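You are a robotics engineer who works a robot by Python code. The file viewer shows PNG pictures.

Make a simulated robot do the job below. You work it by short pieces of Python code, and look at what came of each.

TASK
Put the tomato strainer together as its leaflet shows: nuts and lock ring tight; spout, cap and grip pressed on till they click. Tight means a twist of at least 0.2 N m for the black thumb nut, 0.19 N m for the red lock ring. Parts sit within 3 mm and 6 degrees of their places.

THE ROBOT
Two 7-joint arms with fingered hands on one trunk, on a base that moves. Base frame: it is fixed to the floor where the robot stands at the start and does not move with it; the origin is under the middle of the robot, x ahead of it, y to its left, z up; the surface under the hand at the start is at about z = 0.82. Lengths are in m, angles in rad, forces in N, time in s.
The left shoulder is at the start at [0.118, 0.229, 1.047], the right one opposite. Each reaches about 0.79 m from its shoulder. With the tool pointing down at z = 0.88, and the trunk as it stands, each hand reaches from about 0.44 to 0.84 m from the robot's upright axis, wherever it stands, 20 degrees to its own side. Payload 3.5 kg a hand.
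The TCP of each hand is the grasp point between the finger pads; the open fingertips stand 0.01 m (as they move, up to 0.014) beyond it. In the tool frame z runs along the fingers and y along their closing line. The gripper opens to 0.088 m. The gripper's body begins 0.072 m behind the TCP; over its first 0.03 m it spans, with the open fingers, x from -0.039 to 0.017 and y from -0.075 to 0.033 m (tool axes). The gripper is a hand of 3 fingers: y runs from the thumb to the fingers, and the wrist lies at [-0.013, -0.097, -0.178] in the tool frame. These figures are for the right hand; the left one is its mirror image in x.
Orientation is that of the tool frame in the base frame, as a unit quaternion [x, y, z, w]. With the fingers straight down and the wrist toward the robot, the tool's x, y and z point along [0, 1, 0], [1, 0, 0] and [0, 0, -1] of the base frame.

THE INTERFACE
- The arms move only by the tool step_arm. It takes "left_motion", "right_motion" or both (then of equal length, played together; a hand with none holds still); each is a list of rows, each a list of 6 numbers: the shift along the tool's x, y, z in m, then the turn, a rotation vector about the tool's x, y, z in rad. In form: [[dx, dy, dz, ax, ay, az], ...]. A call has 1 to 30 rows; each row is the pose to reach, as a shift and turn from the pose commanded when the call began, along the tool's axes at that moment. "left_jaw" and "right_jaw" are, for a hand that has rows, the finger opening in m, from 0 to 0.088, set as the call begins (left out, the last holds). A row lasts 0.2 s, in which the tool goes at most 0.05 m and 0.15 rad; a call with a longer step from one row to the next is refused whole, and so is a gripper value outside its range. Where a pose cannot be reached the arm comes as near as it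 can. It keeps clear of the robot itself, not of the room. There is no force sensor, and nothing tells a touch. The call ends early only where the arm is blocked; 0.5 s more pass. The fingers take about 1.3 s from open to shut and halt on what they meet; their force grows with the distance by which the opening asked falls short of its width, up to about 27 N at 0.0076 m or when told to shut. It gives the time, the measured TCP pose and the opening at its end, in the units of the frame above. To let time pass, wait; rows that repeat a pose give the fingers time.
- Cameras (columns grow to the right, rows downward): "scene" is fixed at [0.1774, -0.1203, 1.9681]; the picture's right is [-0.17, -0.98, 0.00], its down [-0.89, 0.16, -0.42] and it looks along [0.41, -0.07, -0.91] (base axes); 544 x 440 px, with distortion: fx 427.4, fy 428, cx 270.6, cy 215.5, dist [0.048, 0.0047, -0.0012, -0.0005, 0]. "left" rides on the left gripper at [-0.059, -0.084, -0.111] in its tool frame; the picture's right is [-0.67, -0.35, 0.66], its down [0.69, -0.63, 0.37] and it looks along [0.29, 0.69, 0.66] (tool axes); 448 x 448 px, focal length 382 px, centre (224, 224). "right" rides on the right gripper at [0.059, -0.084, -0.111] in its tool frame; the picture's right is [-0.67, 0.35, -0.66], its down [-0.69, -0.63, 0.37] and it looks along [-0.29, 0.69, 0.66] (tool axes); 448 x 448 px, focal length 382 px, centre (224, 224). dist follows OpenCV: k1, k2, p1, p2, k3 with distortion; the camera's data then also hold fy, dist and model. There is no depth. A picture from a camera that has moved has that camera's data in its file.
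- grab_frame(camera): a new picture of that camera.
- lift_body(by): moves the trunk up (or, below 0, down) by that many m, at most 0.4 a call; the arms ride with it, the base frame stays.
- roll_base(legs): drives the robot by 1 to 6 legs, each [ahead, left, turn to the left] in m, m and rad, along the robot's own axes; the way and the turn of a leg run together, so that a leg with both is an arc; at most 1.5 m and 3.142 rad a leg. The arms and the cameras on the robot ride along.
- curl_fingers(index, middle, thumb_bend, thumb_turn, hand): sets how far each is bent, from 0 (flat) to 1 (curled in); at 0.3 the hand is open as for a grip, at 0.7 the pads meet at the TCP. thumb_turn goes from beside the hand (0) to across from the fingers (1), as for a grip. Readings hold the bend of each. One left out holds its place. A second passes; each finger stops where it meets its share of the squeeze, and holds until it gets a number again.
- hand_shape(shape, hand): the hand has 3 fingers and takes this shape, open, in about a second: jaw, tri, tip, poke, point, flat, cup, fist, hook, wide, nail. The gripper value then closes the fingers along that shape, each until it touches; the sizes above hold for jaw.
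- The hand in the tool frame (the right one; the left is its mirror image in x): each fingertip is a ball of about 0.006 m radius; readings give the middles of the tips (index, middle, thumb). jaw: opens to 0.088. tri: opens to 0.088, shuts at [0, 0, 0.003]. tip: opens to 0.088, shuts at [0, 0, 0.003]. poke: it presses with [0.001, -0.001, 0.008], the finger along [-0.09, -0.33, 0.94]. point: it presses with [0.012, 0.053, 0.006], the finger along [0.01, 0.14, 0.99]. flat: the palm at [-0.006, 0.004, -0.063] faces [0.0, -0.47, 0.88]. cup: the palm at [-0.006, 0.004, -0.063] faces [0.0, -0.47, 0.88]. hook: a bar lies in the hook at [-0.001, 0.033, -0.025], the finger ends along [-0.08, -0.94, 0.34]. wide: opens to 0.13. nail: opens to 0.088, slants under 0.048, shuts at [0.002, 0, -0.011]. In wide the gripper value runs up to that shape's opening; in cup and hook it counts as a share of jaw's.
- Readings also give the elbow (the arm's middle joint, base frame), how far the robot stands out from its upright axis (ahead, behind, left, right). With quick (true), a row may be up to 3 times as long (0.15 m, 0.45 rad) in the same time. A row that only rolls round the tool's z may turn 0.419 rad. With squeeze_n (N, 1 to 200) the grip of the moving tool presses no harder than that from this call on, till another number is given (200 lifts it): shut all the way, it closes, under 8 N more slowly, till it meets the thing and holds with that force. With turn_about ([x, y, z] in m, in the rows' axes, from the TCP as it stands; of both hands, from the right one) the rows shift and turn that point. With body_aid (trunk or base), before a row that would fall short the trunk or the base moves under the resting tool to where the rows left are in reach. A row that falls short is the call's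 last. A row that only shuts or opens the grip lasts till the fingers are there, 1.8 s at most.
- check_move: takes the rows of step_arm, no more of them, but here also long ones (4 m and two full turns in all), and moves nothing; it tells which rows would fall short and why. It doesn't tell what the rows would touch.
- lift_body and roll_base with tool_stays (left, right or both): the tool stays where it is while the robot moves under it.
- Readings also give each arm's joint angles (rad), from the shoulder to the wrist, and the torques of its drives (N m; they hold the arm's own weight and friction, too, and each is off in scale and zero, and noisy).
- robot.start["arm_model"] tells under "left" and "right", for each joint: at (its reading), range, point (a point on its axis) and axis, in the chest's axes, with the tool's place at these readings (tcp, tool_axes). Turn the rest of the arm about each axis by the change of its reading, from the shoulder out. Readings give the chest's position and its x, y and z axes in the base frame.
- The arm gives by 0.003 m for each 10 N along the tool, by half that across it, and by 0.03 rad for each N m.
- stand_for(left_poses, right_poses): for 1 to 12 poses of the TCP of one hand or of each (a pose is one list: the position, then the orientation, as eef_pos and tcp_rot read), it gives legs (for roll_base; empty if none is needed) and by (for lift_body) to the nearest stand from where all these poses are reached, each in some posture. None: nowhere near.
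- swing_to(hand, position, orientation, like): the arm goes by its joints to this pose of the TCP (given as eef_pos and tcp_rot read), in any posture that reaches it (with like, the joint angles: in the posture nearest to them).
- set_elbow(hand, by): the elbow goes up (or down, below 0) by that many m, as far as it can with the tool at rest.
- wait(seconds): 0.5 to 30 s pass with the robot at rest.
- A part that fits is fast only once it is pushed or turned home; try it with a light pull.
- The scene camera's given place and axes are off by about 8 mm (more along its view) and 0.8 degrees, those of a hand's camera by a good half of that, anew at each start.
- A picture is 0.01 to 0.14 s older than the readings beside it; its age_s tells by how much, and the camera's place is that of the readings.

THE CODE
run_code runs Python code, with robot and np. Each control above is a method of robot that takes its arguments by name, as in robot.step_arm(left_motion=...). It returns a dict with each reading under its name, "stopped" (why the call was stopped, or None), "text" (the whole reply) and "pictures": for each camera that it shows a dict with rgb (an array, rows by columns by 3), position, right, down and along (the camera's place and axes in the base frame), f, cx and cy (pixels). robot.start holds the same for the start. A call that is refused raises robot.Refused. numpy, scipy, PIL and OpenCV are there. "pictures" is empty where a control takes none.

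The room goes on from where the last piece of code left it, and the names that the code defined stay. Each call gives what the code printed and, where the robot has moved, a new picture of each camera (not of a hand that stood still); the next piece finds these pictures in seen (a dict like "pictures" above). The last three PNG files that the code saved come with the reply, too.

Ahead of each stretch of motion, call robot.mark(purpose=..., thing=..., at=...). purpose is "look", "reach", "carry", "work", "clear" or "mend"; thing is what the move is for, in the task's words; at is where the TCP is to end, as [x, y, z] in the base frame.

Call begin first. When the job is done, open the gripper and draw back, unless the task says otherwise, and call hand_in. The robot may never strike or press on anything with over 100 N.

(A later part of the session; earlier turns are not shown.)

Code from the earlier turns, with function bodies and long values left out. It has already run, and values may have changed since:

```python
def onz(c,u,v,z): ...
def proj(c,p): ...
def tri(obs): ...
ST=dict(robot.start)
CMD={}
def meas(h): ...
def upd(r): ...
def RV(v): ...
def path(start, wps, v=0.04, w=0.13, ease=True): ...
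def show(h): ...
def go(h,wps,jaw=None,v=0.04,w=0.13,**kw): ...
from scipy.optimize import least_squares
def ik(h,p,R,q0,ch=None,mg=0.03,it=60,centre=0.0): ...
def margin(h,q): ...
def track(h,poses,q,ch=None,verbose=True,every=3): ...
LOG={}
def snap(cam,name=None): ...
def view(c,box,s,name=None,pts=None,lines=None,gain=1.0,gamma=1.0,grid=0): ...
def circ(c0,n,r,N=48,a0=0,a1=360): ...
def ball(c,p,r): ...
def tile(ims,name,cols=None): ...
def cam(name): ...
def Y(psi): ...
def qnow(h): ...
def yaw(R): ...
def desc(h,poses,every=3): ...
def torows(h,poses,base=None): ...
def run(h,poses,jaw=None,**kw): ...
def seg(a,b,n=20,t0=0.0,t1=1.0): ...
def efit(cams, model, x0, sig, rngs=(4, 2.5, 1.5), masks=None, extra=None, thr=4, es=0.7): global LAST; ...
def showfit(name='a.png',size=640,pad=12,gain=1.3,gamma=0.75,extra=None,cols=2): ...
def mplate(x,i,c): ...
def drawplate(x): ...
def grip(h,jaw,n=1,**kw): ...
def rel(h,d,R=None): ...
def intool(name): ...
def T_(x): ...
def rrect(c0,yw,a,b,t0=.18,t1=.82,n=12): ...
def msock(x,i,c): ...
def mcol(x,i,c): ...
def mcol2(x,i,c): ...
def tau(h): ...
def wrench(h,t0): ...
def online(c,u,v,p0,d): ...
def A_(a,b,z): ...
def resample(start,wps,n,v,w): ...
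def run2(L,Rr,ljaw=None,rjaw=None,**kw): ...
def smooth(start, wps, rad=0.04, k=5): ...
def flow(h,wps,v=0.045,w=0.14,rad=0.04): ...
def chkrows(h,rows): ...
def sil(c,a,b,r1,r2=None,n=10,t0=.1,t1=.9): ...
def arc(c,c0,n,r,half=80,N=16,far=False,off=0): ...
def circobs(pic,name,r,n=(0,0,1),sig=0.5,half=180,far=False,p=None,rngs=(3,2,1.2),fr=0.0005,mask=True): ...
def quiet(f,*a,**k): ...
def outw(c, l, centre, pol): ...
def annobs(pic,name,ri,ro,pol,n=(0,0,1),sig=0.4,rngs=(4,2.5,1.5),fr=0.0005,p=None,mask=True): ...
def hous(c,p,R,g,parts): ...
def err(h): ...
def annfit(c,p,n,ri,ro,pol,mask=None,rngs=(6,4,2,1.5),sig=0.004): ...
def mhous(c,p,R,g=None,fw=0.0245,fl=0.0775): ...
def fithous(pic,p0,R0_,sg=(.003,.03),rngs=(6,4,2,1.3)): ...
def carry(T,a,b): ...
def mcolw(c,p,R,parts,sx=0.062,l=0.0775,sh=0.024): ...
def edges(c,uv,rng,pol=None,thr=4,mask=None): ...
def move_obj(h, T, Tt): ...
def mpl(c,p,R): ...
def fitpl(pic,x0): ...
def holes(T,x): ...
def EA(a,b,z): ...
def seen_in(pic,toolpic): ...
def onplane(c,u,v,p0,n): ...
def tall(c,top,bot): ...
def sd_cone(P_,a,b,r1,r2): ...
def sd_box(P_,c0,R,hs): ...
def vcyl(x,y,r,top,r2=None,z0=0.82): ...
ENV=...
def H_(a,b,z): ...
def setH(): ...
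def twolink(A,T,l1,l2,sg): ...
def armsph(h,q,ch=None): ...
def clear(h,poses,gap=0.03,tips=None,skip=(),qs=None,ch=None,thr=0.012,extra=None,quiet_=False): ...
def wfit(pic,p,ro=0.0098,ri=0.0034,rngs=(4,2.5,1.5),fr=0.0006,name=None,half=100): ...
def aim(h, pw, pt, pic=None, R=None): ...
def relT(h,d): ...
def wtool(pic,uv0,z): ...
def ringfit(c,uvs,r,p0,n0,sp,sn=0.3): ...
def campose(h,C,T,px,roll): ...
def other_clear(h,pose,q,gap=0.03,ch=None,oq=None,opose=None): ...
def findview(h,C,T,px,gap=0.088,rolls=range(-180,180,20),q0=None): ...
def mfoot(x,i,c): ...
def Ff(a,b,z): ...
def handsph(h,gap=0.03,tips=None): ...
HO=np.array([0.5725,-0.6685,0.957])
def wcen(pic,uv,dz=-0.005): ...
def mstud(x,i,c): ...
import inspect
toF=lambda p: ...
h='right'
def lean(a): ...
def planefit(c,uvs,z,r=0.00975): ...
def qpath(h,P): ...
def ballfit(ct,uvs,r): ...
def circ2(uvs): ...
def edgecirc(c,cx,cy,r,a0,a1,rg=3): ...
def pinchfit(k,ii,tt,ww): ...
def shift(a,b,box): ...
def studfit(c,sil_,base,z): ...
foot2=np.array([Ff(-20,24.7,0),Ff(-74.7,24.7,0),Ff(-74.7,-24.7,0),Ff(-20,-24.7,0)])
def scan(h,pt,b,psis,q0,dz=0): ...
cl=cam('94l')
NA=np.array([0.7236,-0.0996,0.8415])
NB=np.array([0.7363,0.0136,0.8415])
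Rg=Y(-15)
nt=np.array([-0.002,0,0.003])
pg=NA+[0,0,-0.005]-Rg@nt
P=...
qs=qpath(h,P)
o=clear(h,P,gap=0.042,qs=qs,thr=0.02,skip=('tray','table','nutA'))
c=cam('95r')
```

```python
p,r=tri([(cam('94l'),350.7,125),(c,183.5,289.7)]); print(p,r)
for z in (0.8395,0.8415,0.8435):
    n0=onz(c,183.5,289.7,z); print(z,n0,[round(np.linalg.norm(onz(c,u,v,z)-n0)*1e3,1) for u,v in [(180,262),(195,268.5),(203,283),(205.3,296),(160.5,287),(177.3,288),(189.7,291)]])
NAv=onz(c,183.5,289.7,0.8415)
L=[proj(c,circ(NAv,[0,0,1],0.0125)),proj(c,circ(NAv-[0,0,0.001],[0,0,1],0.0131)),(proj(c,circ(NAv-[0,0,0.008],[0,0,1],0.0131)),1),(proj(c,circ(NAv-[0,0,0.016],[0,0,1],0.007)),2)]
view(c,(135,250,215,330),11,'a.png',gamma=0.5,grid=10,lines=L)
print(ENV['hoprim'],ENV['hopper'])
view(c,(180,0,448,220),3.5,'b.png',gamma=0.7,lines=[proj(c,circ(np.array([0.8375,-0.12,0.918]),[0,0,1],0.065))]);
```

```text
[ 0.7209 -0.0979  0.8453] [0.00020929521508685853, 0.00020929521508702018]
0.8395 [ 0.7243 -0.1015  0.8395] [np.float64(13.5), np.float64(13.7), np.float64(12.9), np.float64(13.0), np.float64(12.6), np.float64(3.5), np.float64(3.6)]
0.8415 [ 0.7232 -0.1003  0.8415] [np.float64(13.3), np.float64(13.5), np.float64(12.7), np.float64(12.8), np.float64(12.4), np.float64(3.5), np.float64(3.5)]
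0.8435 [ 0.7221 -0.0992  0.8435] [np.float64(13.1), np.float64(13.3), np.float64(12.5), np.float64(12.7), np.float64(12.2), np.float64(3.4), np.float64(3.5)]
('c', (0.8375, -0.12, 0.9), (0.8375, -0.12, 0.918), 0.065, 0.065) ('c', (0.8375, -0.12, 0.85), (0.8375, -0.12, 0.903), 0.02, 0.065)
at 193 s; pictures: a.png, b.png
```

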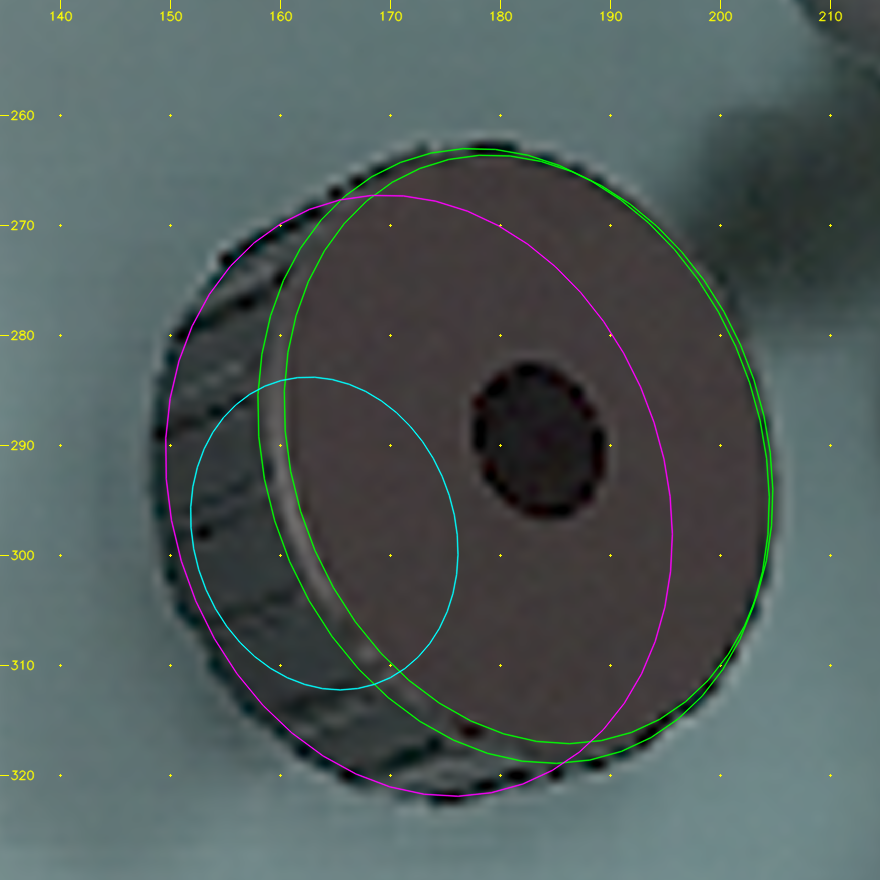

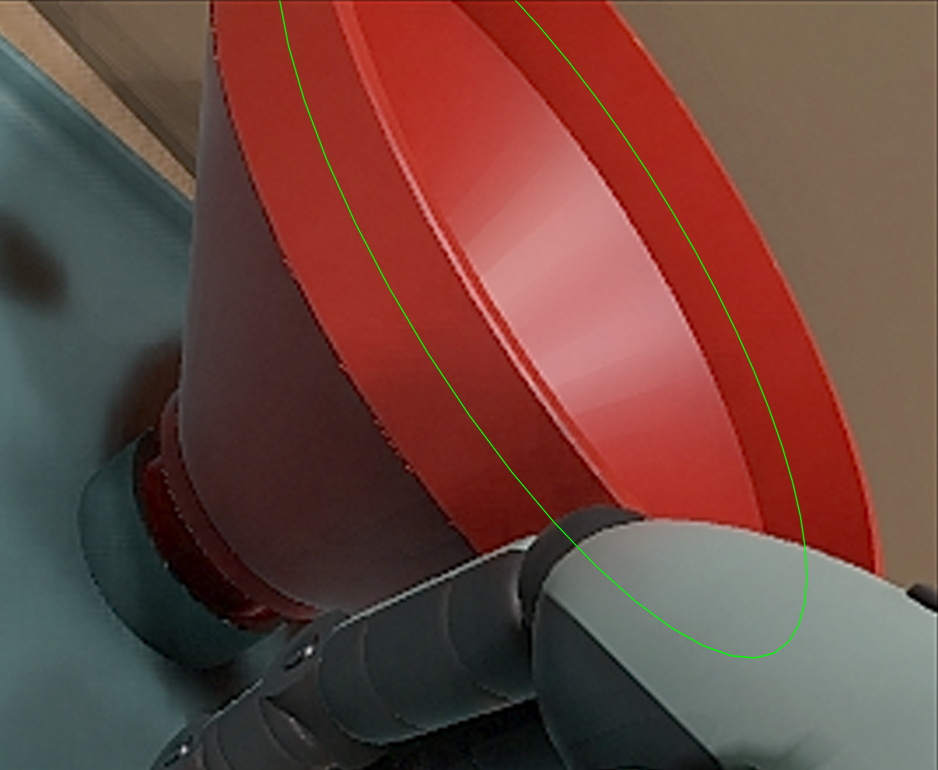

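```python
snap('scene','95s'); snap('left','95l')
cams=[cam('95r'),cam('94l'),cam('94s')]
U=[[(354,0),(385,46),(410,91),(425,131),(431,160),(276,0),(289,34),(312,74),(338,114),(355,137)],
   [(240,66),(246,40),(268,12),(262,93),(290,90),(318,64),(335,32),(337,5)],
   [(205.5,163),(229,141.7),(252.5,163),(229,185)]]
tile([view(cams[1],(225,0,350,110),5,gamma=0.7,grid=10),view(cams[2],(195,135,260,195),9,gamma=0.7,grid=10)],'a.png')
def rimres(x):
    r=[]
    for c_,uvs in zip(cams,U):
        Q=proj(c_,circ(x[:3],[0,0,1],x[3],N=720))
        r+=[np.linalg.norm(Q-np.array(uv),axis=1).min() for uv in uvs]
    return r
s=least_squares(rimres,[0.8375,-0.12,0.925,0.065],x_scale=1e-3,diff_step=1e-3,loss='soft_l1'); print(s.x,s.fun.round(1))
```

```text
[ 0.8387 -0.1223  0.9272  0.0709] [ 0.4  0.2  0.6  0.6  1.4  0.3  0.7  2.6  3.   2.7  0.3  0.8  0.7 10.  16.  12.5  7.4  1.6  0.9  2.5  1.3  3.3]
at 193 s; pictures: a.png
```

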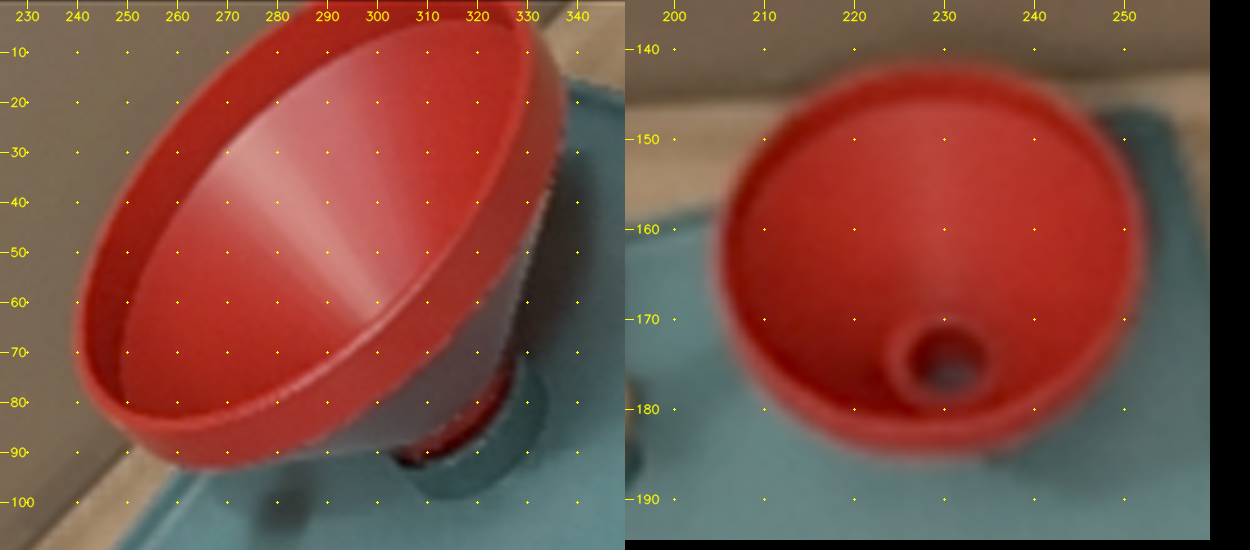

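```python
U[1]=[(239.7,66),(246,40),(268,12),(246,82),(260,85.7),(280,80.7),(300,65.7),(317,46.5),(329.5,20),(330.5,5)]
U[2]=[(204.5,162),(229,141.3),(251.8,160),(228,182.3),(212,147.5),(245,147)]
U[0]=[(354,0),(385,46),(410,91),(425,131),(431,160),(275.5,0),(288,34),(311,74),(337,114),(354,137)]
s=least_squares(rimres,[0.8375,-0.12,0.925,0.065],x_scale=1e-3,diff_step=1e-3,loss='soft_l1'); print(s.x,s.fun.round(1))
HP=s.x.copy()
ENV['hoprim']=('c',(HP[0],HP[1],HP[2]-0.016),tuple(HP[:3]),HP[3],HP[3]); ENV['hopper']=('c',(HP[0],HP[1],0.858),(HP[0],HP[1],HP[2]-0.016),0.02,HP[3])
tp=np.array(ST['right_fingertips'])
clear(h,[meas(h)],gap=0.042,thr=0.02)
for psi in (-15,-25):
  for tl in (0,):
    R=Y(psi); p=NAv+[0,0,-0.0045]-R@nt
    for g in (0.042,0.036,0.026): print(psi,g,end=' '); clear(h,[(p+[0,0,dz],R) for dz in (0,0.007,0.014)],gap=g,thr=0.02,skip=('tray','table','nutA'))
N_,Pt_,r_=handsph(h,0.042); print([(n,(p_*1e3).round().tolist(),round(rr*1e3)) for n,p_,rr in zip(N_,Pt_,r_) if n in('index','middle')])
```

```text
[ 0.8368 -0.1196  0.9277  0.0687] [1.  0.8 1.7 1.1 1.  0.4 0.8 1.4 1.5 0.8 0.7 1.5 0.7 1.9 2.1 2.9 1.6 0.9 0.8 2.  0.1 0.9 0.7 0.6 0.7 1.2]
clear: [(11.9, 'hopper', 0, 'middle'), (11.9, 'hoprim', 0, 'middle'), (16.7, 'nutA', 0, 'indextip')]
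-15 0.042 clear: [(6.9, 'hopper', 2, 'middle'), (6.9, 'hoprim', 2, 'middle')]
-15 0.036 clear: [(7.8, 'hopper', 2, 'middle'), (7.8, 'hoprim', 2, 'middle')]
-15 0.026 clear: [(8.6, 'hopper', 2, 'middle'), (8.6, 'hoprim', 2, 'middle')]
-25 0.042 clear: [(8.2, 'hopper', 2, 'index'), (8.2, 'hoprim', 2, 'index')]
-25 0.036 clear: [(8.6, 'hopper', 2, 'index'), (8.6, 'hoprim', 2, 'index')]
-25 0.026 clear: [(9.3, 'hopper', 2, 'index'), (9.3, 'hoprim', 2, 'index')]
[('index', [8.0, 24.0, -67.0], 10), ('index', [8.0, 27.0, -58.0], 10), ('index', [7.0, 30.0, -49.0], 9), ('index', [7.0, 33.0, -39.0], 9), ('index', [7.0, 37.0, -30.0], 8), ('middle', [-12.0, 27.0, -67.0], 10), ('middle', [-12.0, 32.0, -57.0], 10), ('middle', [-11.0, 36.0, -48.0], 9), ('middle', [-11.0, 41.0, -38.0], 9), ('middle', [-10.0, 45.0, -28.0], 8)]
at 193 s; pictures: none, as the robot has not moved
```

```python
NAv=onz(c,183.5,289.7,0.8425)
p,R=aim(h,NAv+[0,0,-0.004],nt+np.array([0,0.0006,0]))
go(h,[(p+[-0.003,0.001,0.014],R),(p,R)],v=0.009,jaw=0.038); t0=tau(h).copy()
snap('right','96r'); c=cam('96r'); pm,Rm=meas(h); tips=np.array(ST['right_fingertips']); print(tips)
view(c,(165,235,265,335),9,'a.png',gamma=0.5,grid=10,lines=[proj(c,circ(NAv,[0,0,1],0.0125)),proj(c,circ(NAv,[0,0,1],0.0035))]);
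```

```text
right t 194.3 pos [ 0.7229 -0.0963  0.841 ] err [ 0.1616 -0.1792 -0.2975] rot err [-0.0698  0.0909 -0.3661] gap 0.0386 
   q [2.044, 0.159, -1.58, 0.756, -2.356, 1.513, -2.178] tau [12.52, 7.41, 2.69, -1.09, -0.42, -0.28, 0.07]
[[ 0.0045  0.025   0.0043]
 [-0.0094  0.0246  0.0028]
 [-0.0005 -0.0257  0.0029]]
at 194 s; pictures: scene, right, a.png
```

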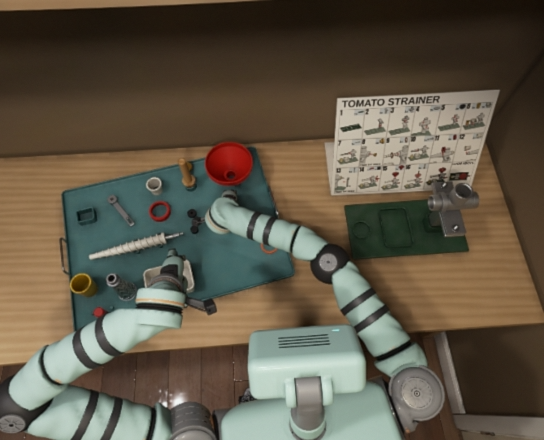

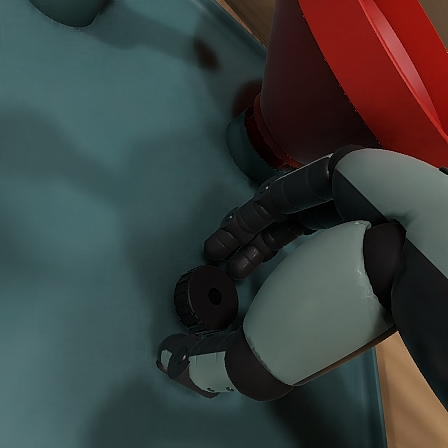

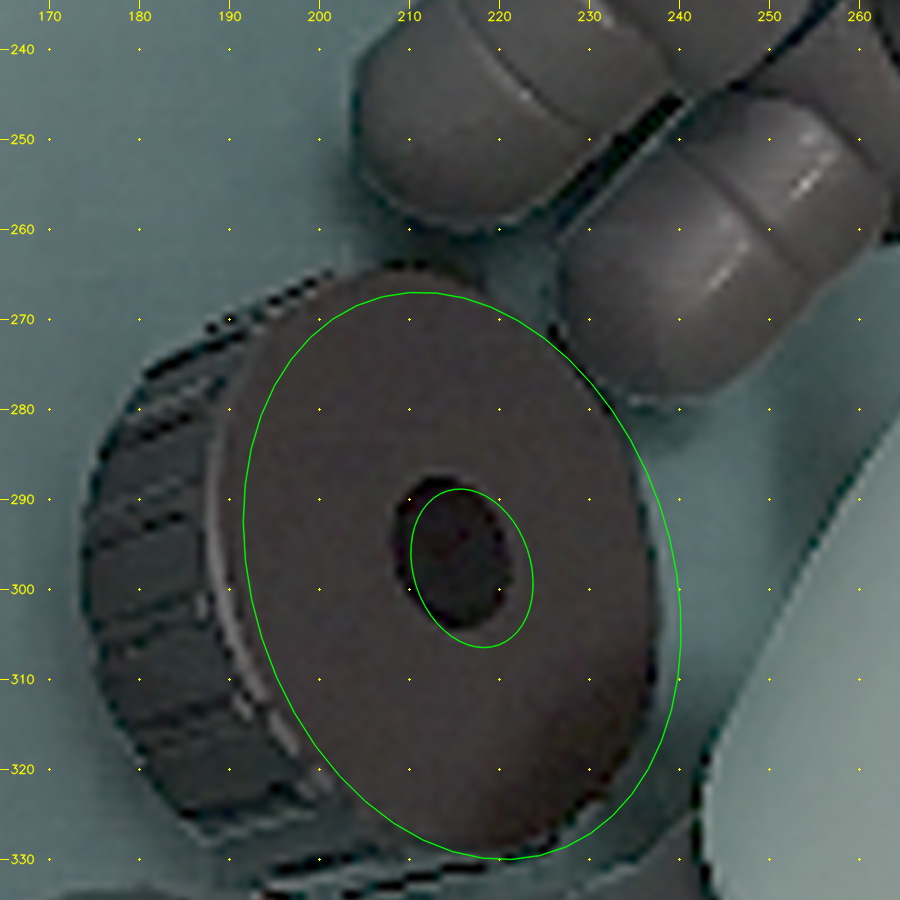

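```python
for z in (0.841,0.842,0.843,0.844): print(z,Rm.T@(onz(c,214.8,296,z)-pm)*1e3)
ntool=Rm.T@(onz(c,214.8,296,0.842)-pm)
d=CMD[h][1]@np.array([ntool[0]+0.0022,ntool[1]-0.0,0]); d[2]=0; print(d)
run(h,[rel(h,d)]*3,0.0,squeeze_n=14); show(h); print(ST['right_fingertips'],wrench(h,t0).round(1))
snap('right','97r'); c=cam('97r'); pm,Rm=meas(h); tips=np.array(ST['right_fingertips'])
view(c,(165,235,265,335),9,'a.png',gamma=0.5,grid=10,lines=[(ball(c,pm+Rm@t,0.006),1) for t in tips]);
```

```text
0.841 [-2.993   1.6384  0.0028]
0.842 [-2.4513  0.8827 -0.9972]
0.843 [-1.9095  0.1271 -1.9971]
0.844 [-1.3678 -0.6286 -2.9971]
[ 0.0008 -0.0005  0.    ]
right t 196.0 pos [ 0.7241 -0.097   0.8402] err [ 0.574  -0.408  -1.0975] rot err [-0.0698  0.0909 -0.3661] gap 0.0159 
   q [2.042, 0.154, -1.58, 0.744, -2.354, 1.511, -2.183] tau [12.52, 6.63, 3.16, -0.85, -0.45, -0.3, 0.01]
[[0.0052, 0.0114, 0.0029], [-0.0093, 0.0143, 0.0032], [-0.0005, -0.0166, 0.0016]] [ 0.5 -1.  -0.3  0.2  0.   0. ]
at 196 s; pictures: scene, right, a.png
```

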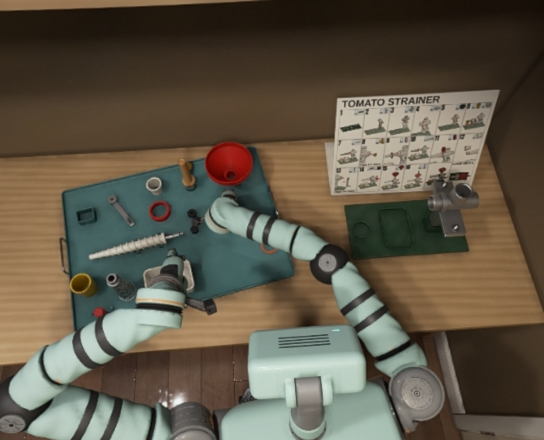

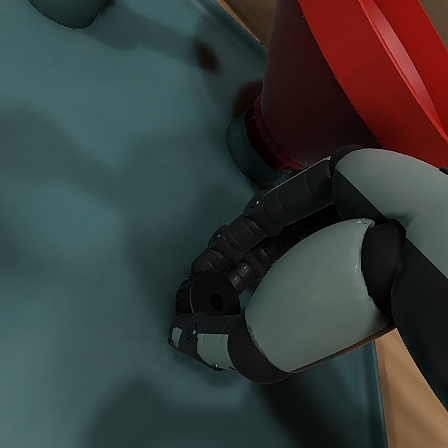

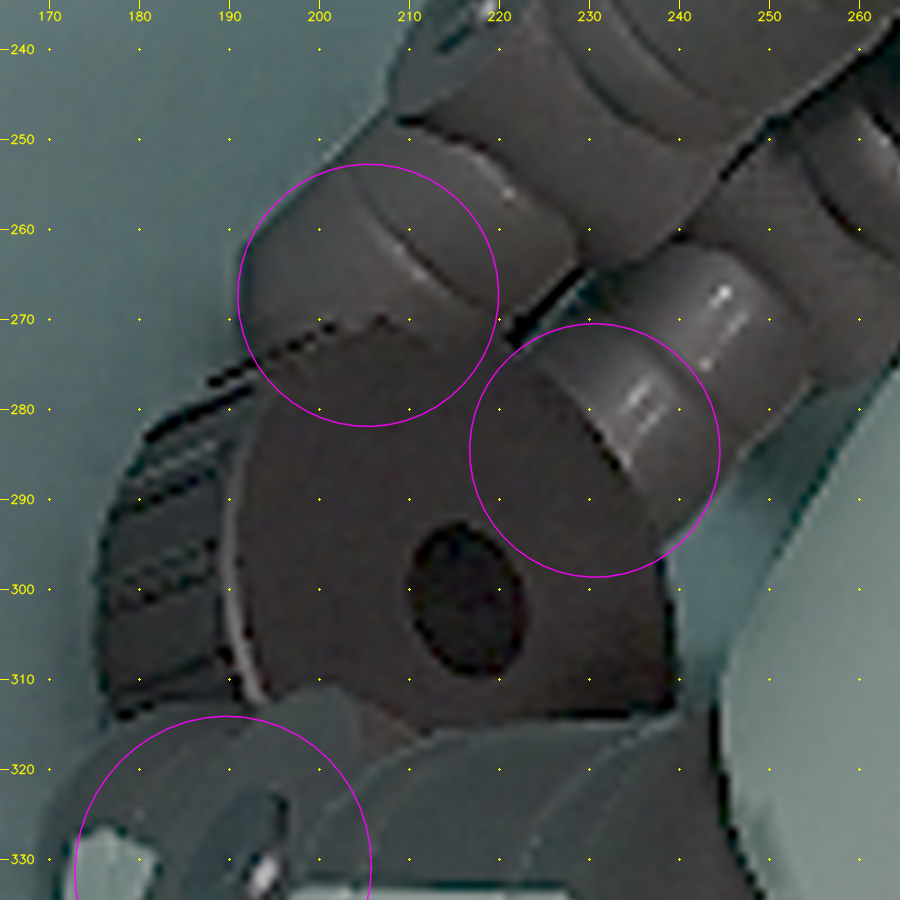

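```python
def circum(T):
    A=2*(T[1:,:2]-T[0,:2]); b=(T[1:,:2]**2).sum(1)-(T[0,:2]**2).sum(); x=np.linalg.solve(A,b); return x,np.linalg.norm(T[0,:2]-x)
print(circum(tips*1e3)); ct=intool('97r')
for z in (-0.004,-0.003,-0.002,-0.001,0): print((onplane(ct,216.5,301.2,np.array([0,0,z]),np.array([0,0,1.]))*1e3).round(1))
zb=CMD[h][0][2]-0.0003-0.8255; print('bottom in tool',zb)
nb=np.array([-0.003,-0.0008,zb])
Rs=Y(-60)
ps=Ff(-62,0,17.5+10)-Rs@nb+np.array([0.0,0.0005,0.0012])
robot.mark(purpose='carry',thing='thumb nut',at=ps.tolist())
wps=[(CMD[h][0]+[-0.004,0.001,0.015],Rg),(CMD[h][0]+[-0.03,0.0,0.09],Rg),(np.array([0.60,-0.25,1.03]),Y(-30)),(ps+EA(-0.005,0.10,0.045),Y(-55)),(ps+EA(0,0.0,0.02),Rs),(ps,Rs)]
P=flow(h,wps,v=0.045,rad=0.04); P=P[:-1]+[(ps+[0,0,0.007],Rs),P[-1]]
held=(np.array([[-0.003,0,0.003],[-0.003,0,0.009]]),np.array([0.0135,0.007]))
qs=qpath(h,P); o=clear(h,P,gap=0.018,qs=qs,thr=0.025,extra=held,skip=('nutA','tray','table')); print(len(P),qs[-1].round(2))
for psi in (-30,-40,-50,-60,-75,-90,-110,-130,-140,-150):
    R=Y(psi); print(psi,end=' '); clear(h,[(Ff(-62,0,2)-R@nb,R)],gap=0.036,thr=0.02,skip=('plate',))
```

```text
(array([-4.847 , -1.1349]), np.float64(16.064418417910492))
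[-2.5 -2.6 -4. ]
[-3.  -1.9 -3. ]
[-3.6 -1.2 -2. ]
[-4.1 -0.4 -1. ]
[-4.7  0.3  0. ]
bottom in tool 0.015497539384065506
clear: [(8.8, 'inlet', 16, 'index'), (14.2, 'hopper', 0, 'middle'), (14.2, 'hoprim', 0, 'middle'), (18.3, 'barrel', 18, 'indextip')]
19 [ 2.15  1.94 -1.51  2.   -2.57  2.13 -2.39]
-30 clear: [(-4.2, 'inlet', 0, 'index'), (-3.1, 'barrel', 0, 'middle'), (15.6, 'neck', 0, 'indextip')]
-40 clear: [(-0.8, 'inlet', 0, 'index'), (0.2, 'barrel', 0, 'index'), (16.6, 'neck', 0, 'indextip')]
-50 clear: [(2.5, 'barrel', 0, 'index'), (4.3, 'inlet', 0, 'index'), (18.4, 'neck', 0, 'indextip')]
-60 clear: [(5.7, 'barrel', 0, 'index'), (8.8, 'inlet', 0, 'index')]
-75 clear: [(12.2, 'barrel', 0, 'indextip'), (13.3, 'inlet', 0, 'palm')]
-90 clear: [(18.4, 'inlet', 0, 'palm'), (19.9, 'barrel', 0, 'indextip')]
-110 clear: [(17.5, 'collar', 0, 'thumbtip'), (18.6, 'inlet', 0, 'thumb')]
-130 clear: [(9.3, 'collar', 0, 'thumbtip'), (12.3, 'inlet', 0, 'thumb'), (12.6, 'barrel', 0, 'thumbtip')]
-140 clear: [(6.7, 'inlet', 0, 'thumb'), (7.6, 'collar', 0, 'thumbtip'), (8.9, 'barrel', 0, 'thumbtip')]
-150 clear: [(0.8, 'inlet', 0, 'thumb'), (6.0, 'barrel', 0, 'thumbtip'), (8.3, 'collar', 0, 'thumbtip')]
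at 196 s; pictures: none, as the robot has not moved
```

```python
nb=np.array([-0.0038,-0.001,0.0155]); Rs=Y(-64)
ps=Ff(-62,0,17.5+10)-Rs@nb+np.array([0.0,0.0005,0.0012])
wps=[(CMD[h][0]+[-0.004,0.001,0.015],Rg),(CMD[h][0]+[-0.03,0.0,0.09],Rg),(np.array([0.60,-0.25,1.03]),Y(-30)),(ps+EA(-0.022,0.10,0.045),Y(-58)),(ps+EA(-0.008,0.0,0.02),Rs),(ps,Rs)]
P=flow(h,wps,v=0.045,rad=0.04); P=P[:-1]+[(ps+EA(-0.002,0,0.007),Rs),P[-1]]
P=[rel(h,[-0.001,0,0.006])]+P
qs=qpath(h,P); o=clear(h,P,gap=0.018,qs=qs,thr=0.025,extra=held,skip=('nutA','tray','table'))
if o[0][0]>8 and chkrows(h,P): run(h,P)
del ENV['nutA']
show(h); snap('right','98r'); c=cam('98r'); pm,Rm=meas(h); tips=np.array(ST['right_fingertips']); print(tips)
L=[(proj(c,foot2),2),(proj(c,circ(Ff(-62,0,2),[0,0,1],0.00975)),2),(proj(c,circ(Ff(-62,0,17.5),[0,0,1],0.003)),2)]
view(c,(110,250,260,380),7,'a.png',gamma=0.5,grid=10,lines=L);
```

```text
clear: [(10.6, 'inlet', 19, 'index'), (12.0, 'hopper', 0, 'middle'), (12.0, 'hoprim', 0, 'middle'), (18.3, 'barrel', 19, 'indextip')]
right 20 rows: every row is in reach
right t 201.2 pos [ 0.5156 -0.6599  1.0002] err [ 0.8777  0.5832 -1.    ] rot err [-0.0258  0.1116 -0.1224] gap 0.0155 
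   q [2.541, 1.911, -1.934, 1.984, -2.623, 2.171, -2.349] tau [4.43, -6.5, 4.8, -1.11, -0.4, -0.4, 0.08]
[[ 0.0047  0.0106  0.0026]
 [-0.0093  0.0143  0.0032]
 [-0.0005 -0.0166  0.0016]]
at 201 s; pictures: scene, right, a.png
```

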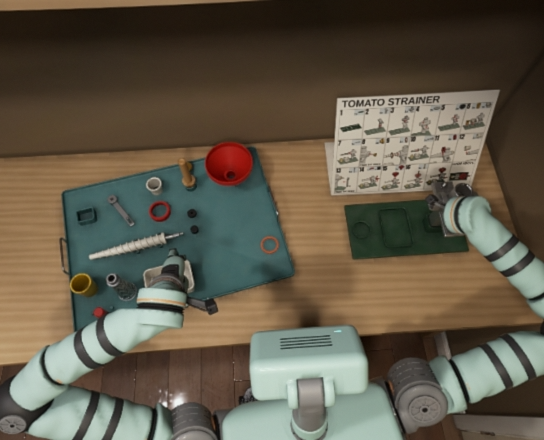

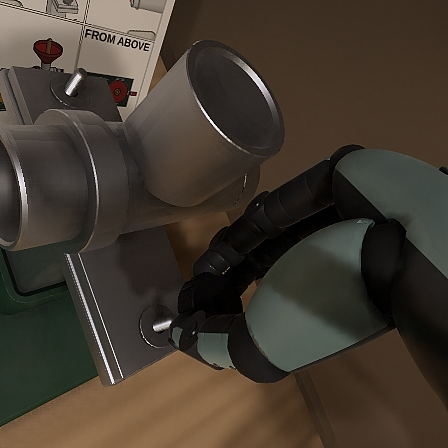

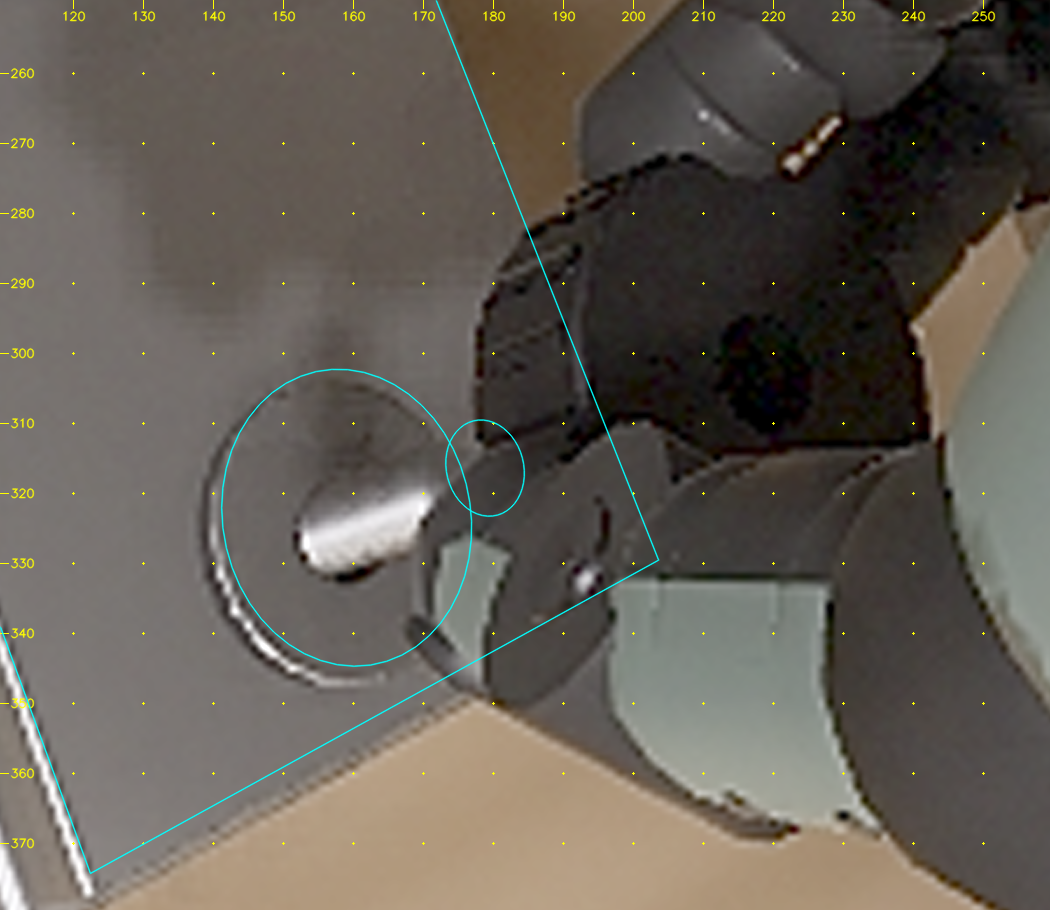

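```python
ct=intool('98r')
view(c,(140,295,190,345),12,'a.png',gamma=0.5,grid=5)
tile([view(LOG[k],(170,260,250,325),7,gamma=0.35,grid=10) for k in ('97r','98r')],'b.png')
S=studfit(c,[(158,316),(165,313.3),(168,327.7),(162,330.3)],[(152,325),(153,329),(155.5,331.5)],HO[2]+0.002)
print(circum(tips*1e3))
for z in (-0.003,-0.002,-0.001):
    n_=onplane(ct,219,303,np.array([0,0,z]),np.array([0,0,1.])); print((n_*1e3).round(1),toF(pm+Rm@n_).round(1))
```

```text
stud [-61.98   1.52   2.  ] [ 0.37  0.41  0.05  0.33 -0.32  0.08  0.37]
(array([-5.9752, -1.4562]), np.float64(16.103178135333717))
[-4.4 -1.7 -3. ] [-62.1   1.5  46.2]
[-4.9 -1.  -2. ] [-62.2   0.6  45.2]
[-5.5 -0.2 -1. ] [-62.3  -0.4  44.2]
at 201 s; pictures: a.png, b.png
```

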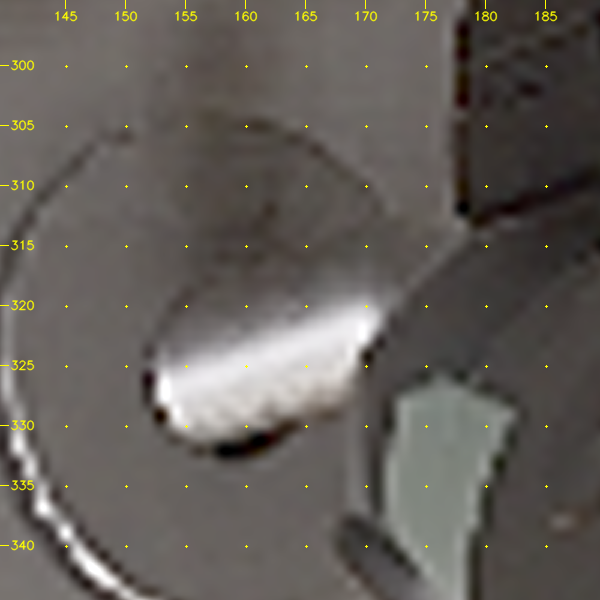

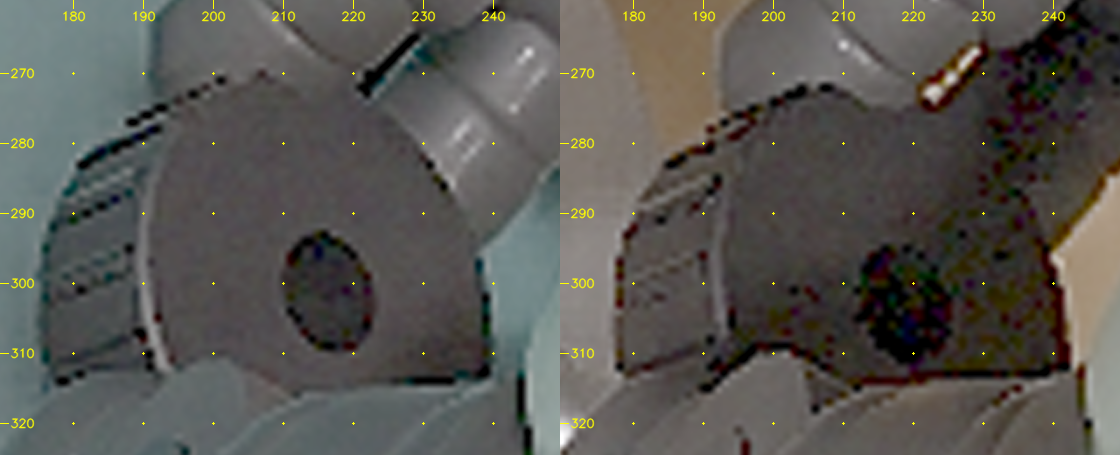

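```python
d=EA(0.0003,0.0005,0)
run(h,[rel(h,d+[0,0,-0.005]),rel(h,d+[0,0,-0.009])]); t0=tau(h).copy(); show(h)
run(h,[rel(h,[0,0,-0.002]),rel(h,[0,0,-0.004])]); show(h); print(wrench(h,t0).round(2),ST['right_fingertips'])
snap('right','99r'); c=cam('99r'); pm,Rm=meas(h)
tile([view(LOG[k],(140,260,250,345),5,gamma=0.4,grid=10) for k in ('98r','99r')],'a.png')
```

```text
right t 202.0 pos [ 0.5145 -0.6607  0.9909] err [-0.5749 -0.6811 -1.3   ] rot err [-0.0258  0.1116 -0.1224] gap 0.0155 
   q [2.522, 1.916, -1.941, 2.0, -2.616, 2.143, -2.316] tau [4.59, -6.09, 4.55, -0.87, -0.43, -0.28, 0.03]
right t 202.8 pos [ 0.5144 -0.6615  0.987 ] err [-0.6749 -1.4811 -1.2   ] rot err [-0.0258  0.1116 -0.1224] gap 0.0155 
   q [2.515, 1.922, -1.943, 2.007, -2.613, 2.131, -2.306] tau [4.18, -6.26, 4.38, -1.1, -0.42, -0.33, 0.12]
[-1.71  0.21  0.87 -0.07 -0.1   0.1 ] [[0.0047, 0.0106, 0.0026], [-0.0093, 0.0143, 0.0032], [-0.0005, -0.0166, 0.0016]]
at 203 s; pictures: scene, right, a.png
```

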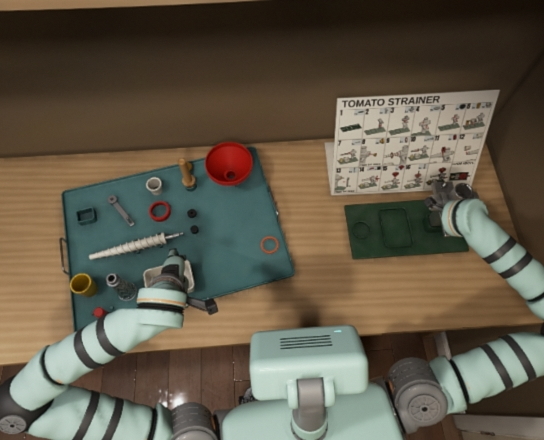

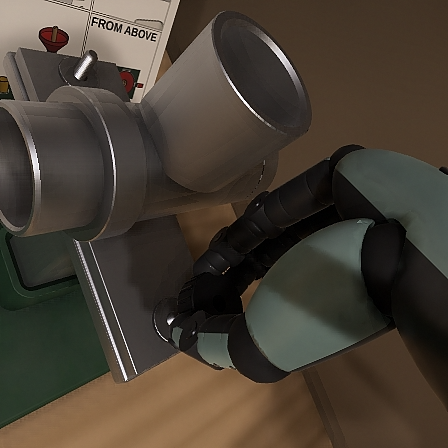

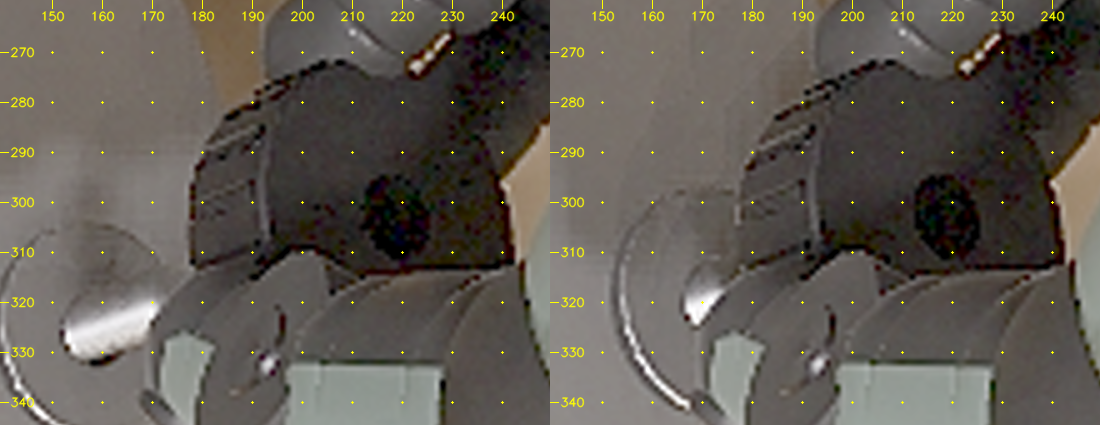

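```python
def probe(h,dvec,n,t0,lim=4.0,rows=2):
    u=np.array(dvec)/np.linalg.norm(dvec)
    for i in range(n):
        r=run(h,[rel(h,np.array(dvec)*(k+1)/rows) for k in range(rows)]); w=wrench(h,t0)
        print(i,toF(meas(h)[0]).round(1),'cmd',toF(CMD[h][0]).round(1),w.round(2))
        if -w[:3]@u>lim or r['stopped']: return True
    return False
probe(h,[0,0,-0.004],3,t0)
snap('right','100r'); c=cam('100r'); pm,Rm=meas(h); print(ST['right_fingertips'])
tile([view(LOG[k],(140,260,250,345),5,gamma=0.4,grid=10) for k in ('99r','100r')],'a.png')
```

```text
0 [-57.3   0.8  26.6] cmd [-58.    2.2  27.2] [ 2.63  1.72  0.22 -0.11  0.46 -0.25]
1 [-58.3   0.3  21.5] cmd [-58.    2.2  23.2] [ 2.64  0.95  0.85 -0.06  0.45 -0.17]
2 [-58.3   2.5  18.8] cmd [-58.    2.2  19.2] [ 3.27  1.43  1.59 -0.4   0.4  -0.25]
[[0.0047, 0.0106, 0.0026], [-0.0093, 0.0143, 0.0032], [-0.0005, -0.0166, 0.0016]]
at 205 s; pictures: scene, right, a.png
```

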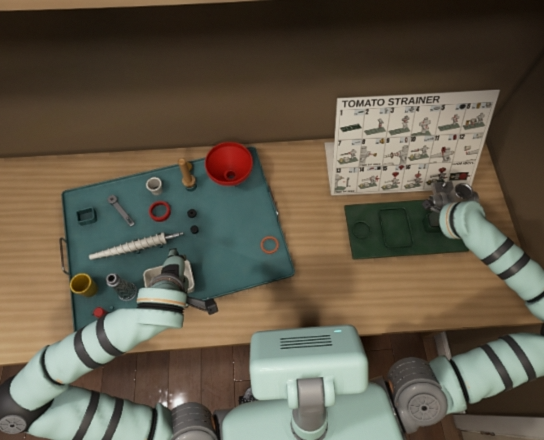

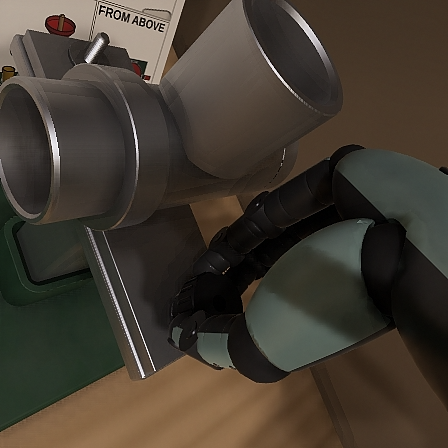

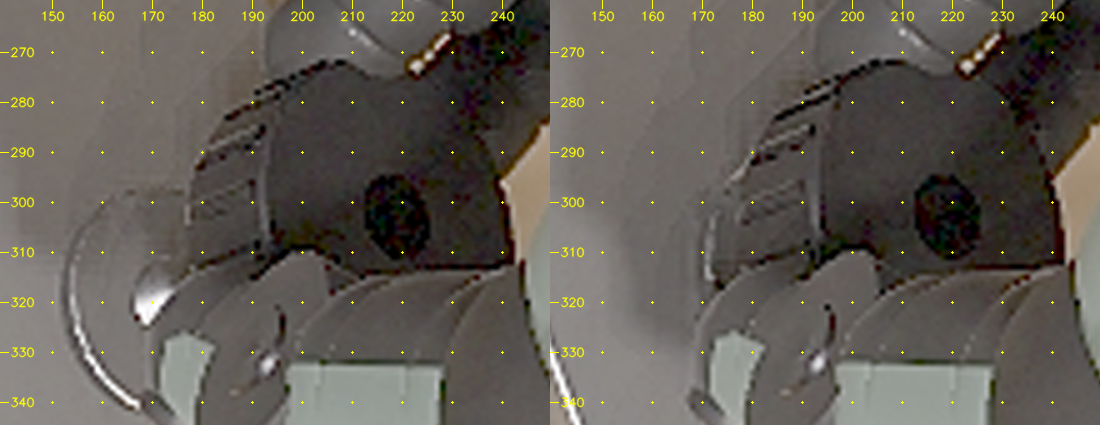

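```python
probe(h,[0,0,-0.0015],3,t0,lim=4.0,rows=1)
snap('right','101r'); c=cam('101r'); pm,Rm=meas(h); print(ST['right_fingertips'])
tile([view(LOG[k],(140,260,250,345),5,gamma=0.35,grid=10) for k in ('100r','101r')],'a.png'); print(shift('100r','101r',(100,330,165,385)))
```

```text
0 [-58.4   2.5  18.5] cmd [-58.    2.2  17.7] [ 0.78  0.43  2.33 -0.46 -0.07 -0.04]
1 [-59.1   1.7  17.5] cmd [-58.    2.2  16.2] [-2.02  0.3   5.54 -0.39 -0.17  0.05]
[[0.0047, 0.0106, 0.0026], [-0.0093, 0.0143, 0.0032], [-0.0005, -0.0166, 0.0016]]
(array([ 0.69, -0.53]), 0.993)
at 206 s; pictures: scene, a.png
```

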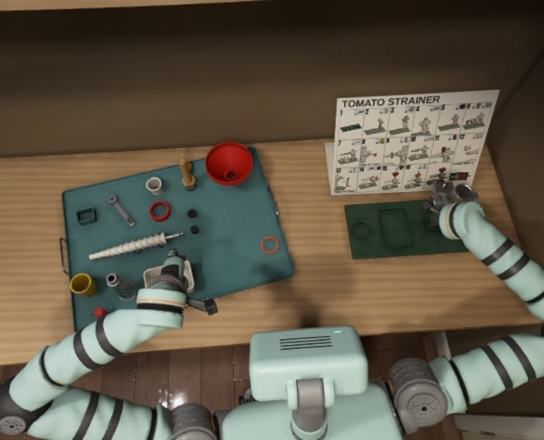

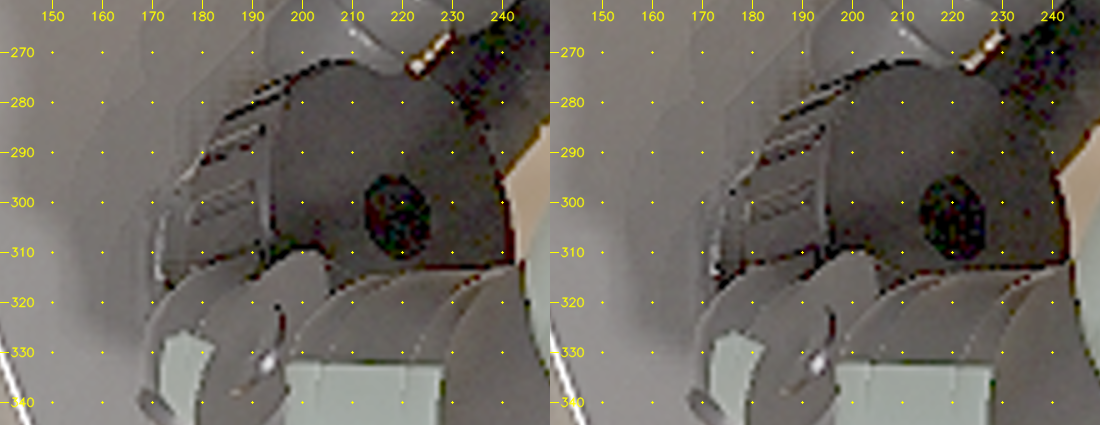

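```python
def turn_rows(h,ax,ang,dz=0.0,w=0.145,start=None,u=np.array([0,0,1.])):
    pc,Rc=start or CMD[h]; n=int(np.ceil(abs(np.radians(ang))/w)); out=[]
    for k in range(1,n+1):
        D=RV(u*np.radians(ang)*k/n); out.append((ax+D@(pc-ax)+u*dz*k/n,D@Rc))
    return out
pc,Rc=CMD[h]; AX=pc+Rc@np.array([-0.0052,-0.001,0])
P=turn_rows(h,AX,-74,dz=0.0008); print(len(P))
qs=qpath(h,P); o=clear(h,P,gap=0.018,qs=qs,thr=0.02,skip=('plate',)); print(qs[-1].round(2))
robot.mark(purpose='work',thing='thumb nut',at=P[-1][0].tolist())
if o[0][0]>5 and chkrows(h,P): run(h,P)
show(h); print(ST['right_fingertips'])
snap('right','102r'); c=cam('102r'); pm,Rm=meas(h)
tile([view(LOG[k],(140,260,250,345),5,gamma=0.35,grid=10) for k in ('101r','102r')],'a.png')
```

```text
9
clear: [(7.2, 'inlet', 8, 'thumb'), (9.2, 'collar', 8, 'thumb'), (11.4, 'barrel', 0, 'index')]
[ 2.59  1.46 -2.37  1.49 -2.38  2.6  -1.58]
right 9 rows: every row is in reach
right t 208.2 pos [ 0.5111 -0.6656  0.9747] err [-1.5992  0.3331  0.7   ] rot err [ 0.198   0.1628 -0.053 ] gap 0.0156 
   q [2.532, 1.515, -2.269, 1.52, -2.524, 2.714, -1.656] tau [6.71, -4.7, 3.75, -1.19, -0.03, -0.15, 0.13]
[[0.0062, 0.0096, 0.002], [-0.01, 0.0144, 0.0026], [0.0009, -0.0154, 0.0019]]
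at 208 s; pictures: scene, right, a.png
```

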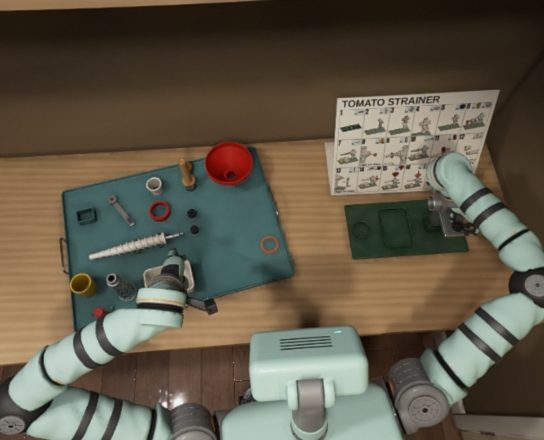

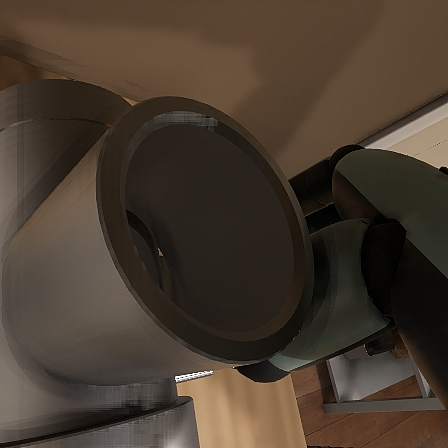

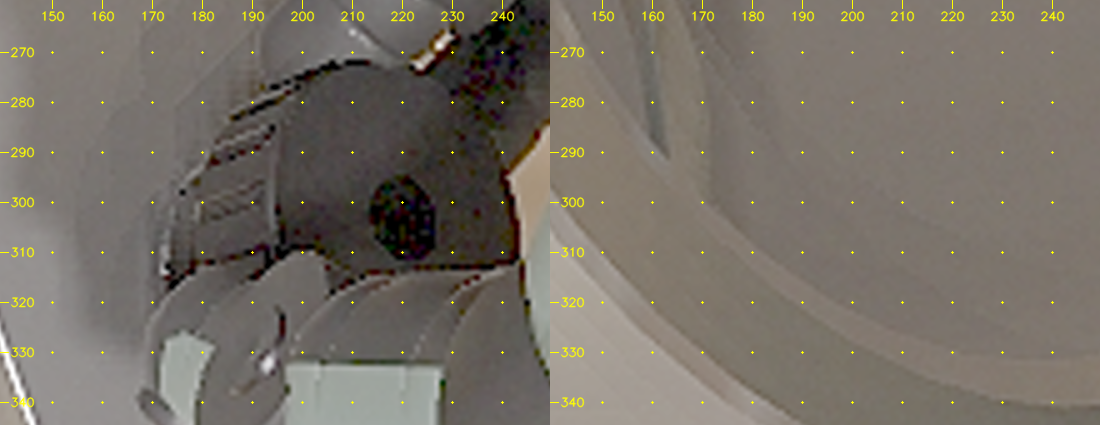

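```python
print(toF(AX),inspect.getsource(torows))
def rolls(p,a,b,w=0.27):
    n=int(np.ceil(abs(np.radians(b-a))/w)); return [(p,Y(a+(b-a)*k/n)) for k in range(1,n+1)]
pN=AX.copy(); pN[2]=HO[2]+0.0178
A0,A1=-60,-140
for a in (A0,A1): clear(h,[(pN,Y(a))],gap=0.036,thr=0.02,skip=('plate',))
def stroke(pN,A0,A1,first=False,sq=200,pic=None,w=0.22):
    cur=yaw(CMD[h][1])
    P=[CMD[h]]+([(pN,CMD[h][1])] if first else [])+rolls(pN,cur,A0,0.33)
    r=run(h,P,0.036)
    if r['stopped']: return
    if pic: snap('right',pic+'a')
    run(h,[CMD[h]],0.0,squeeze_n=sq); ta=tau(h).copy(); g0=ST['right_finger_gap']; T0=np.array(ST['right_fingertips'])*1e3
    r=run(h,rolls(pN,A0,A1,w)); tb=tau(h)
    print('t %.1f gap %.4f->%.4f tau7 %.2f->%.2f'%(ST['t'],g0,ST['right_finger_gap'],ta[6],tb[6]),'tips x',T0[:,0].round(1),(np.array(ST['right_fingertips'])[:,0]*1e3).round(1)); show(h)
stroke(pN,A0,A1,first=True,pic='103r')
view(LOG['103ra'],(150,240,270,350),8,'a.png',gamma=0.4,grid=10);
```

```text
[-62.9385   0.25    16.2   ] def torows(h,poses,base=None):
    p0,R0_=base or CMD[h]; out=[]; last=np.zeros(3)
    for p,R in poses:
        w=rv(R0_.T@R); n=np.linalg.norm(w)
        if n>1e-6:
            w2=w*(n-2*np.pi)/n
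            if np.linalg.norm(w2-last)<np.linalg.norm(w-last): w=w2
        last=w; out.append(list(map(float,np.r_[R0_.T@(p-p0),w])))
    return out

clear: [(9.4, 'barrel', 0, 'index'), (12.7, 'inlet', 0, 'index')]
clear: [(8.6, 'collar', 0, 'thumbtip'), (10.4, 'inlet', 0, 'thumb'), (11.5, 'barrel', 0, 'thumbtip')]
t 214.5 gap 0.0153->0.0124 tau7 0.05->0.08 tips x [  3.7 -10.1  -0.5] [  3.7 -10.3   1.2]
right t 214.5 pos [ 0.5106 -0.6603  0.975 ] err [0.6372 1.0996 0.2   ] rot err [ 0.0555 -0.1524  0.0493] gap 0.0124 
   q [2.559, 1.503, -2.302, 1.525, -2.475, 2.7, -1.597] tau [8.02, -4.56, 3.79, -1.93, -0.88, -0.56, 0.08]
at 215 s; pictures: scene, right, a.png
```

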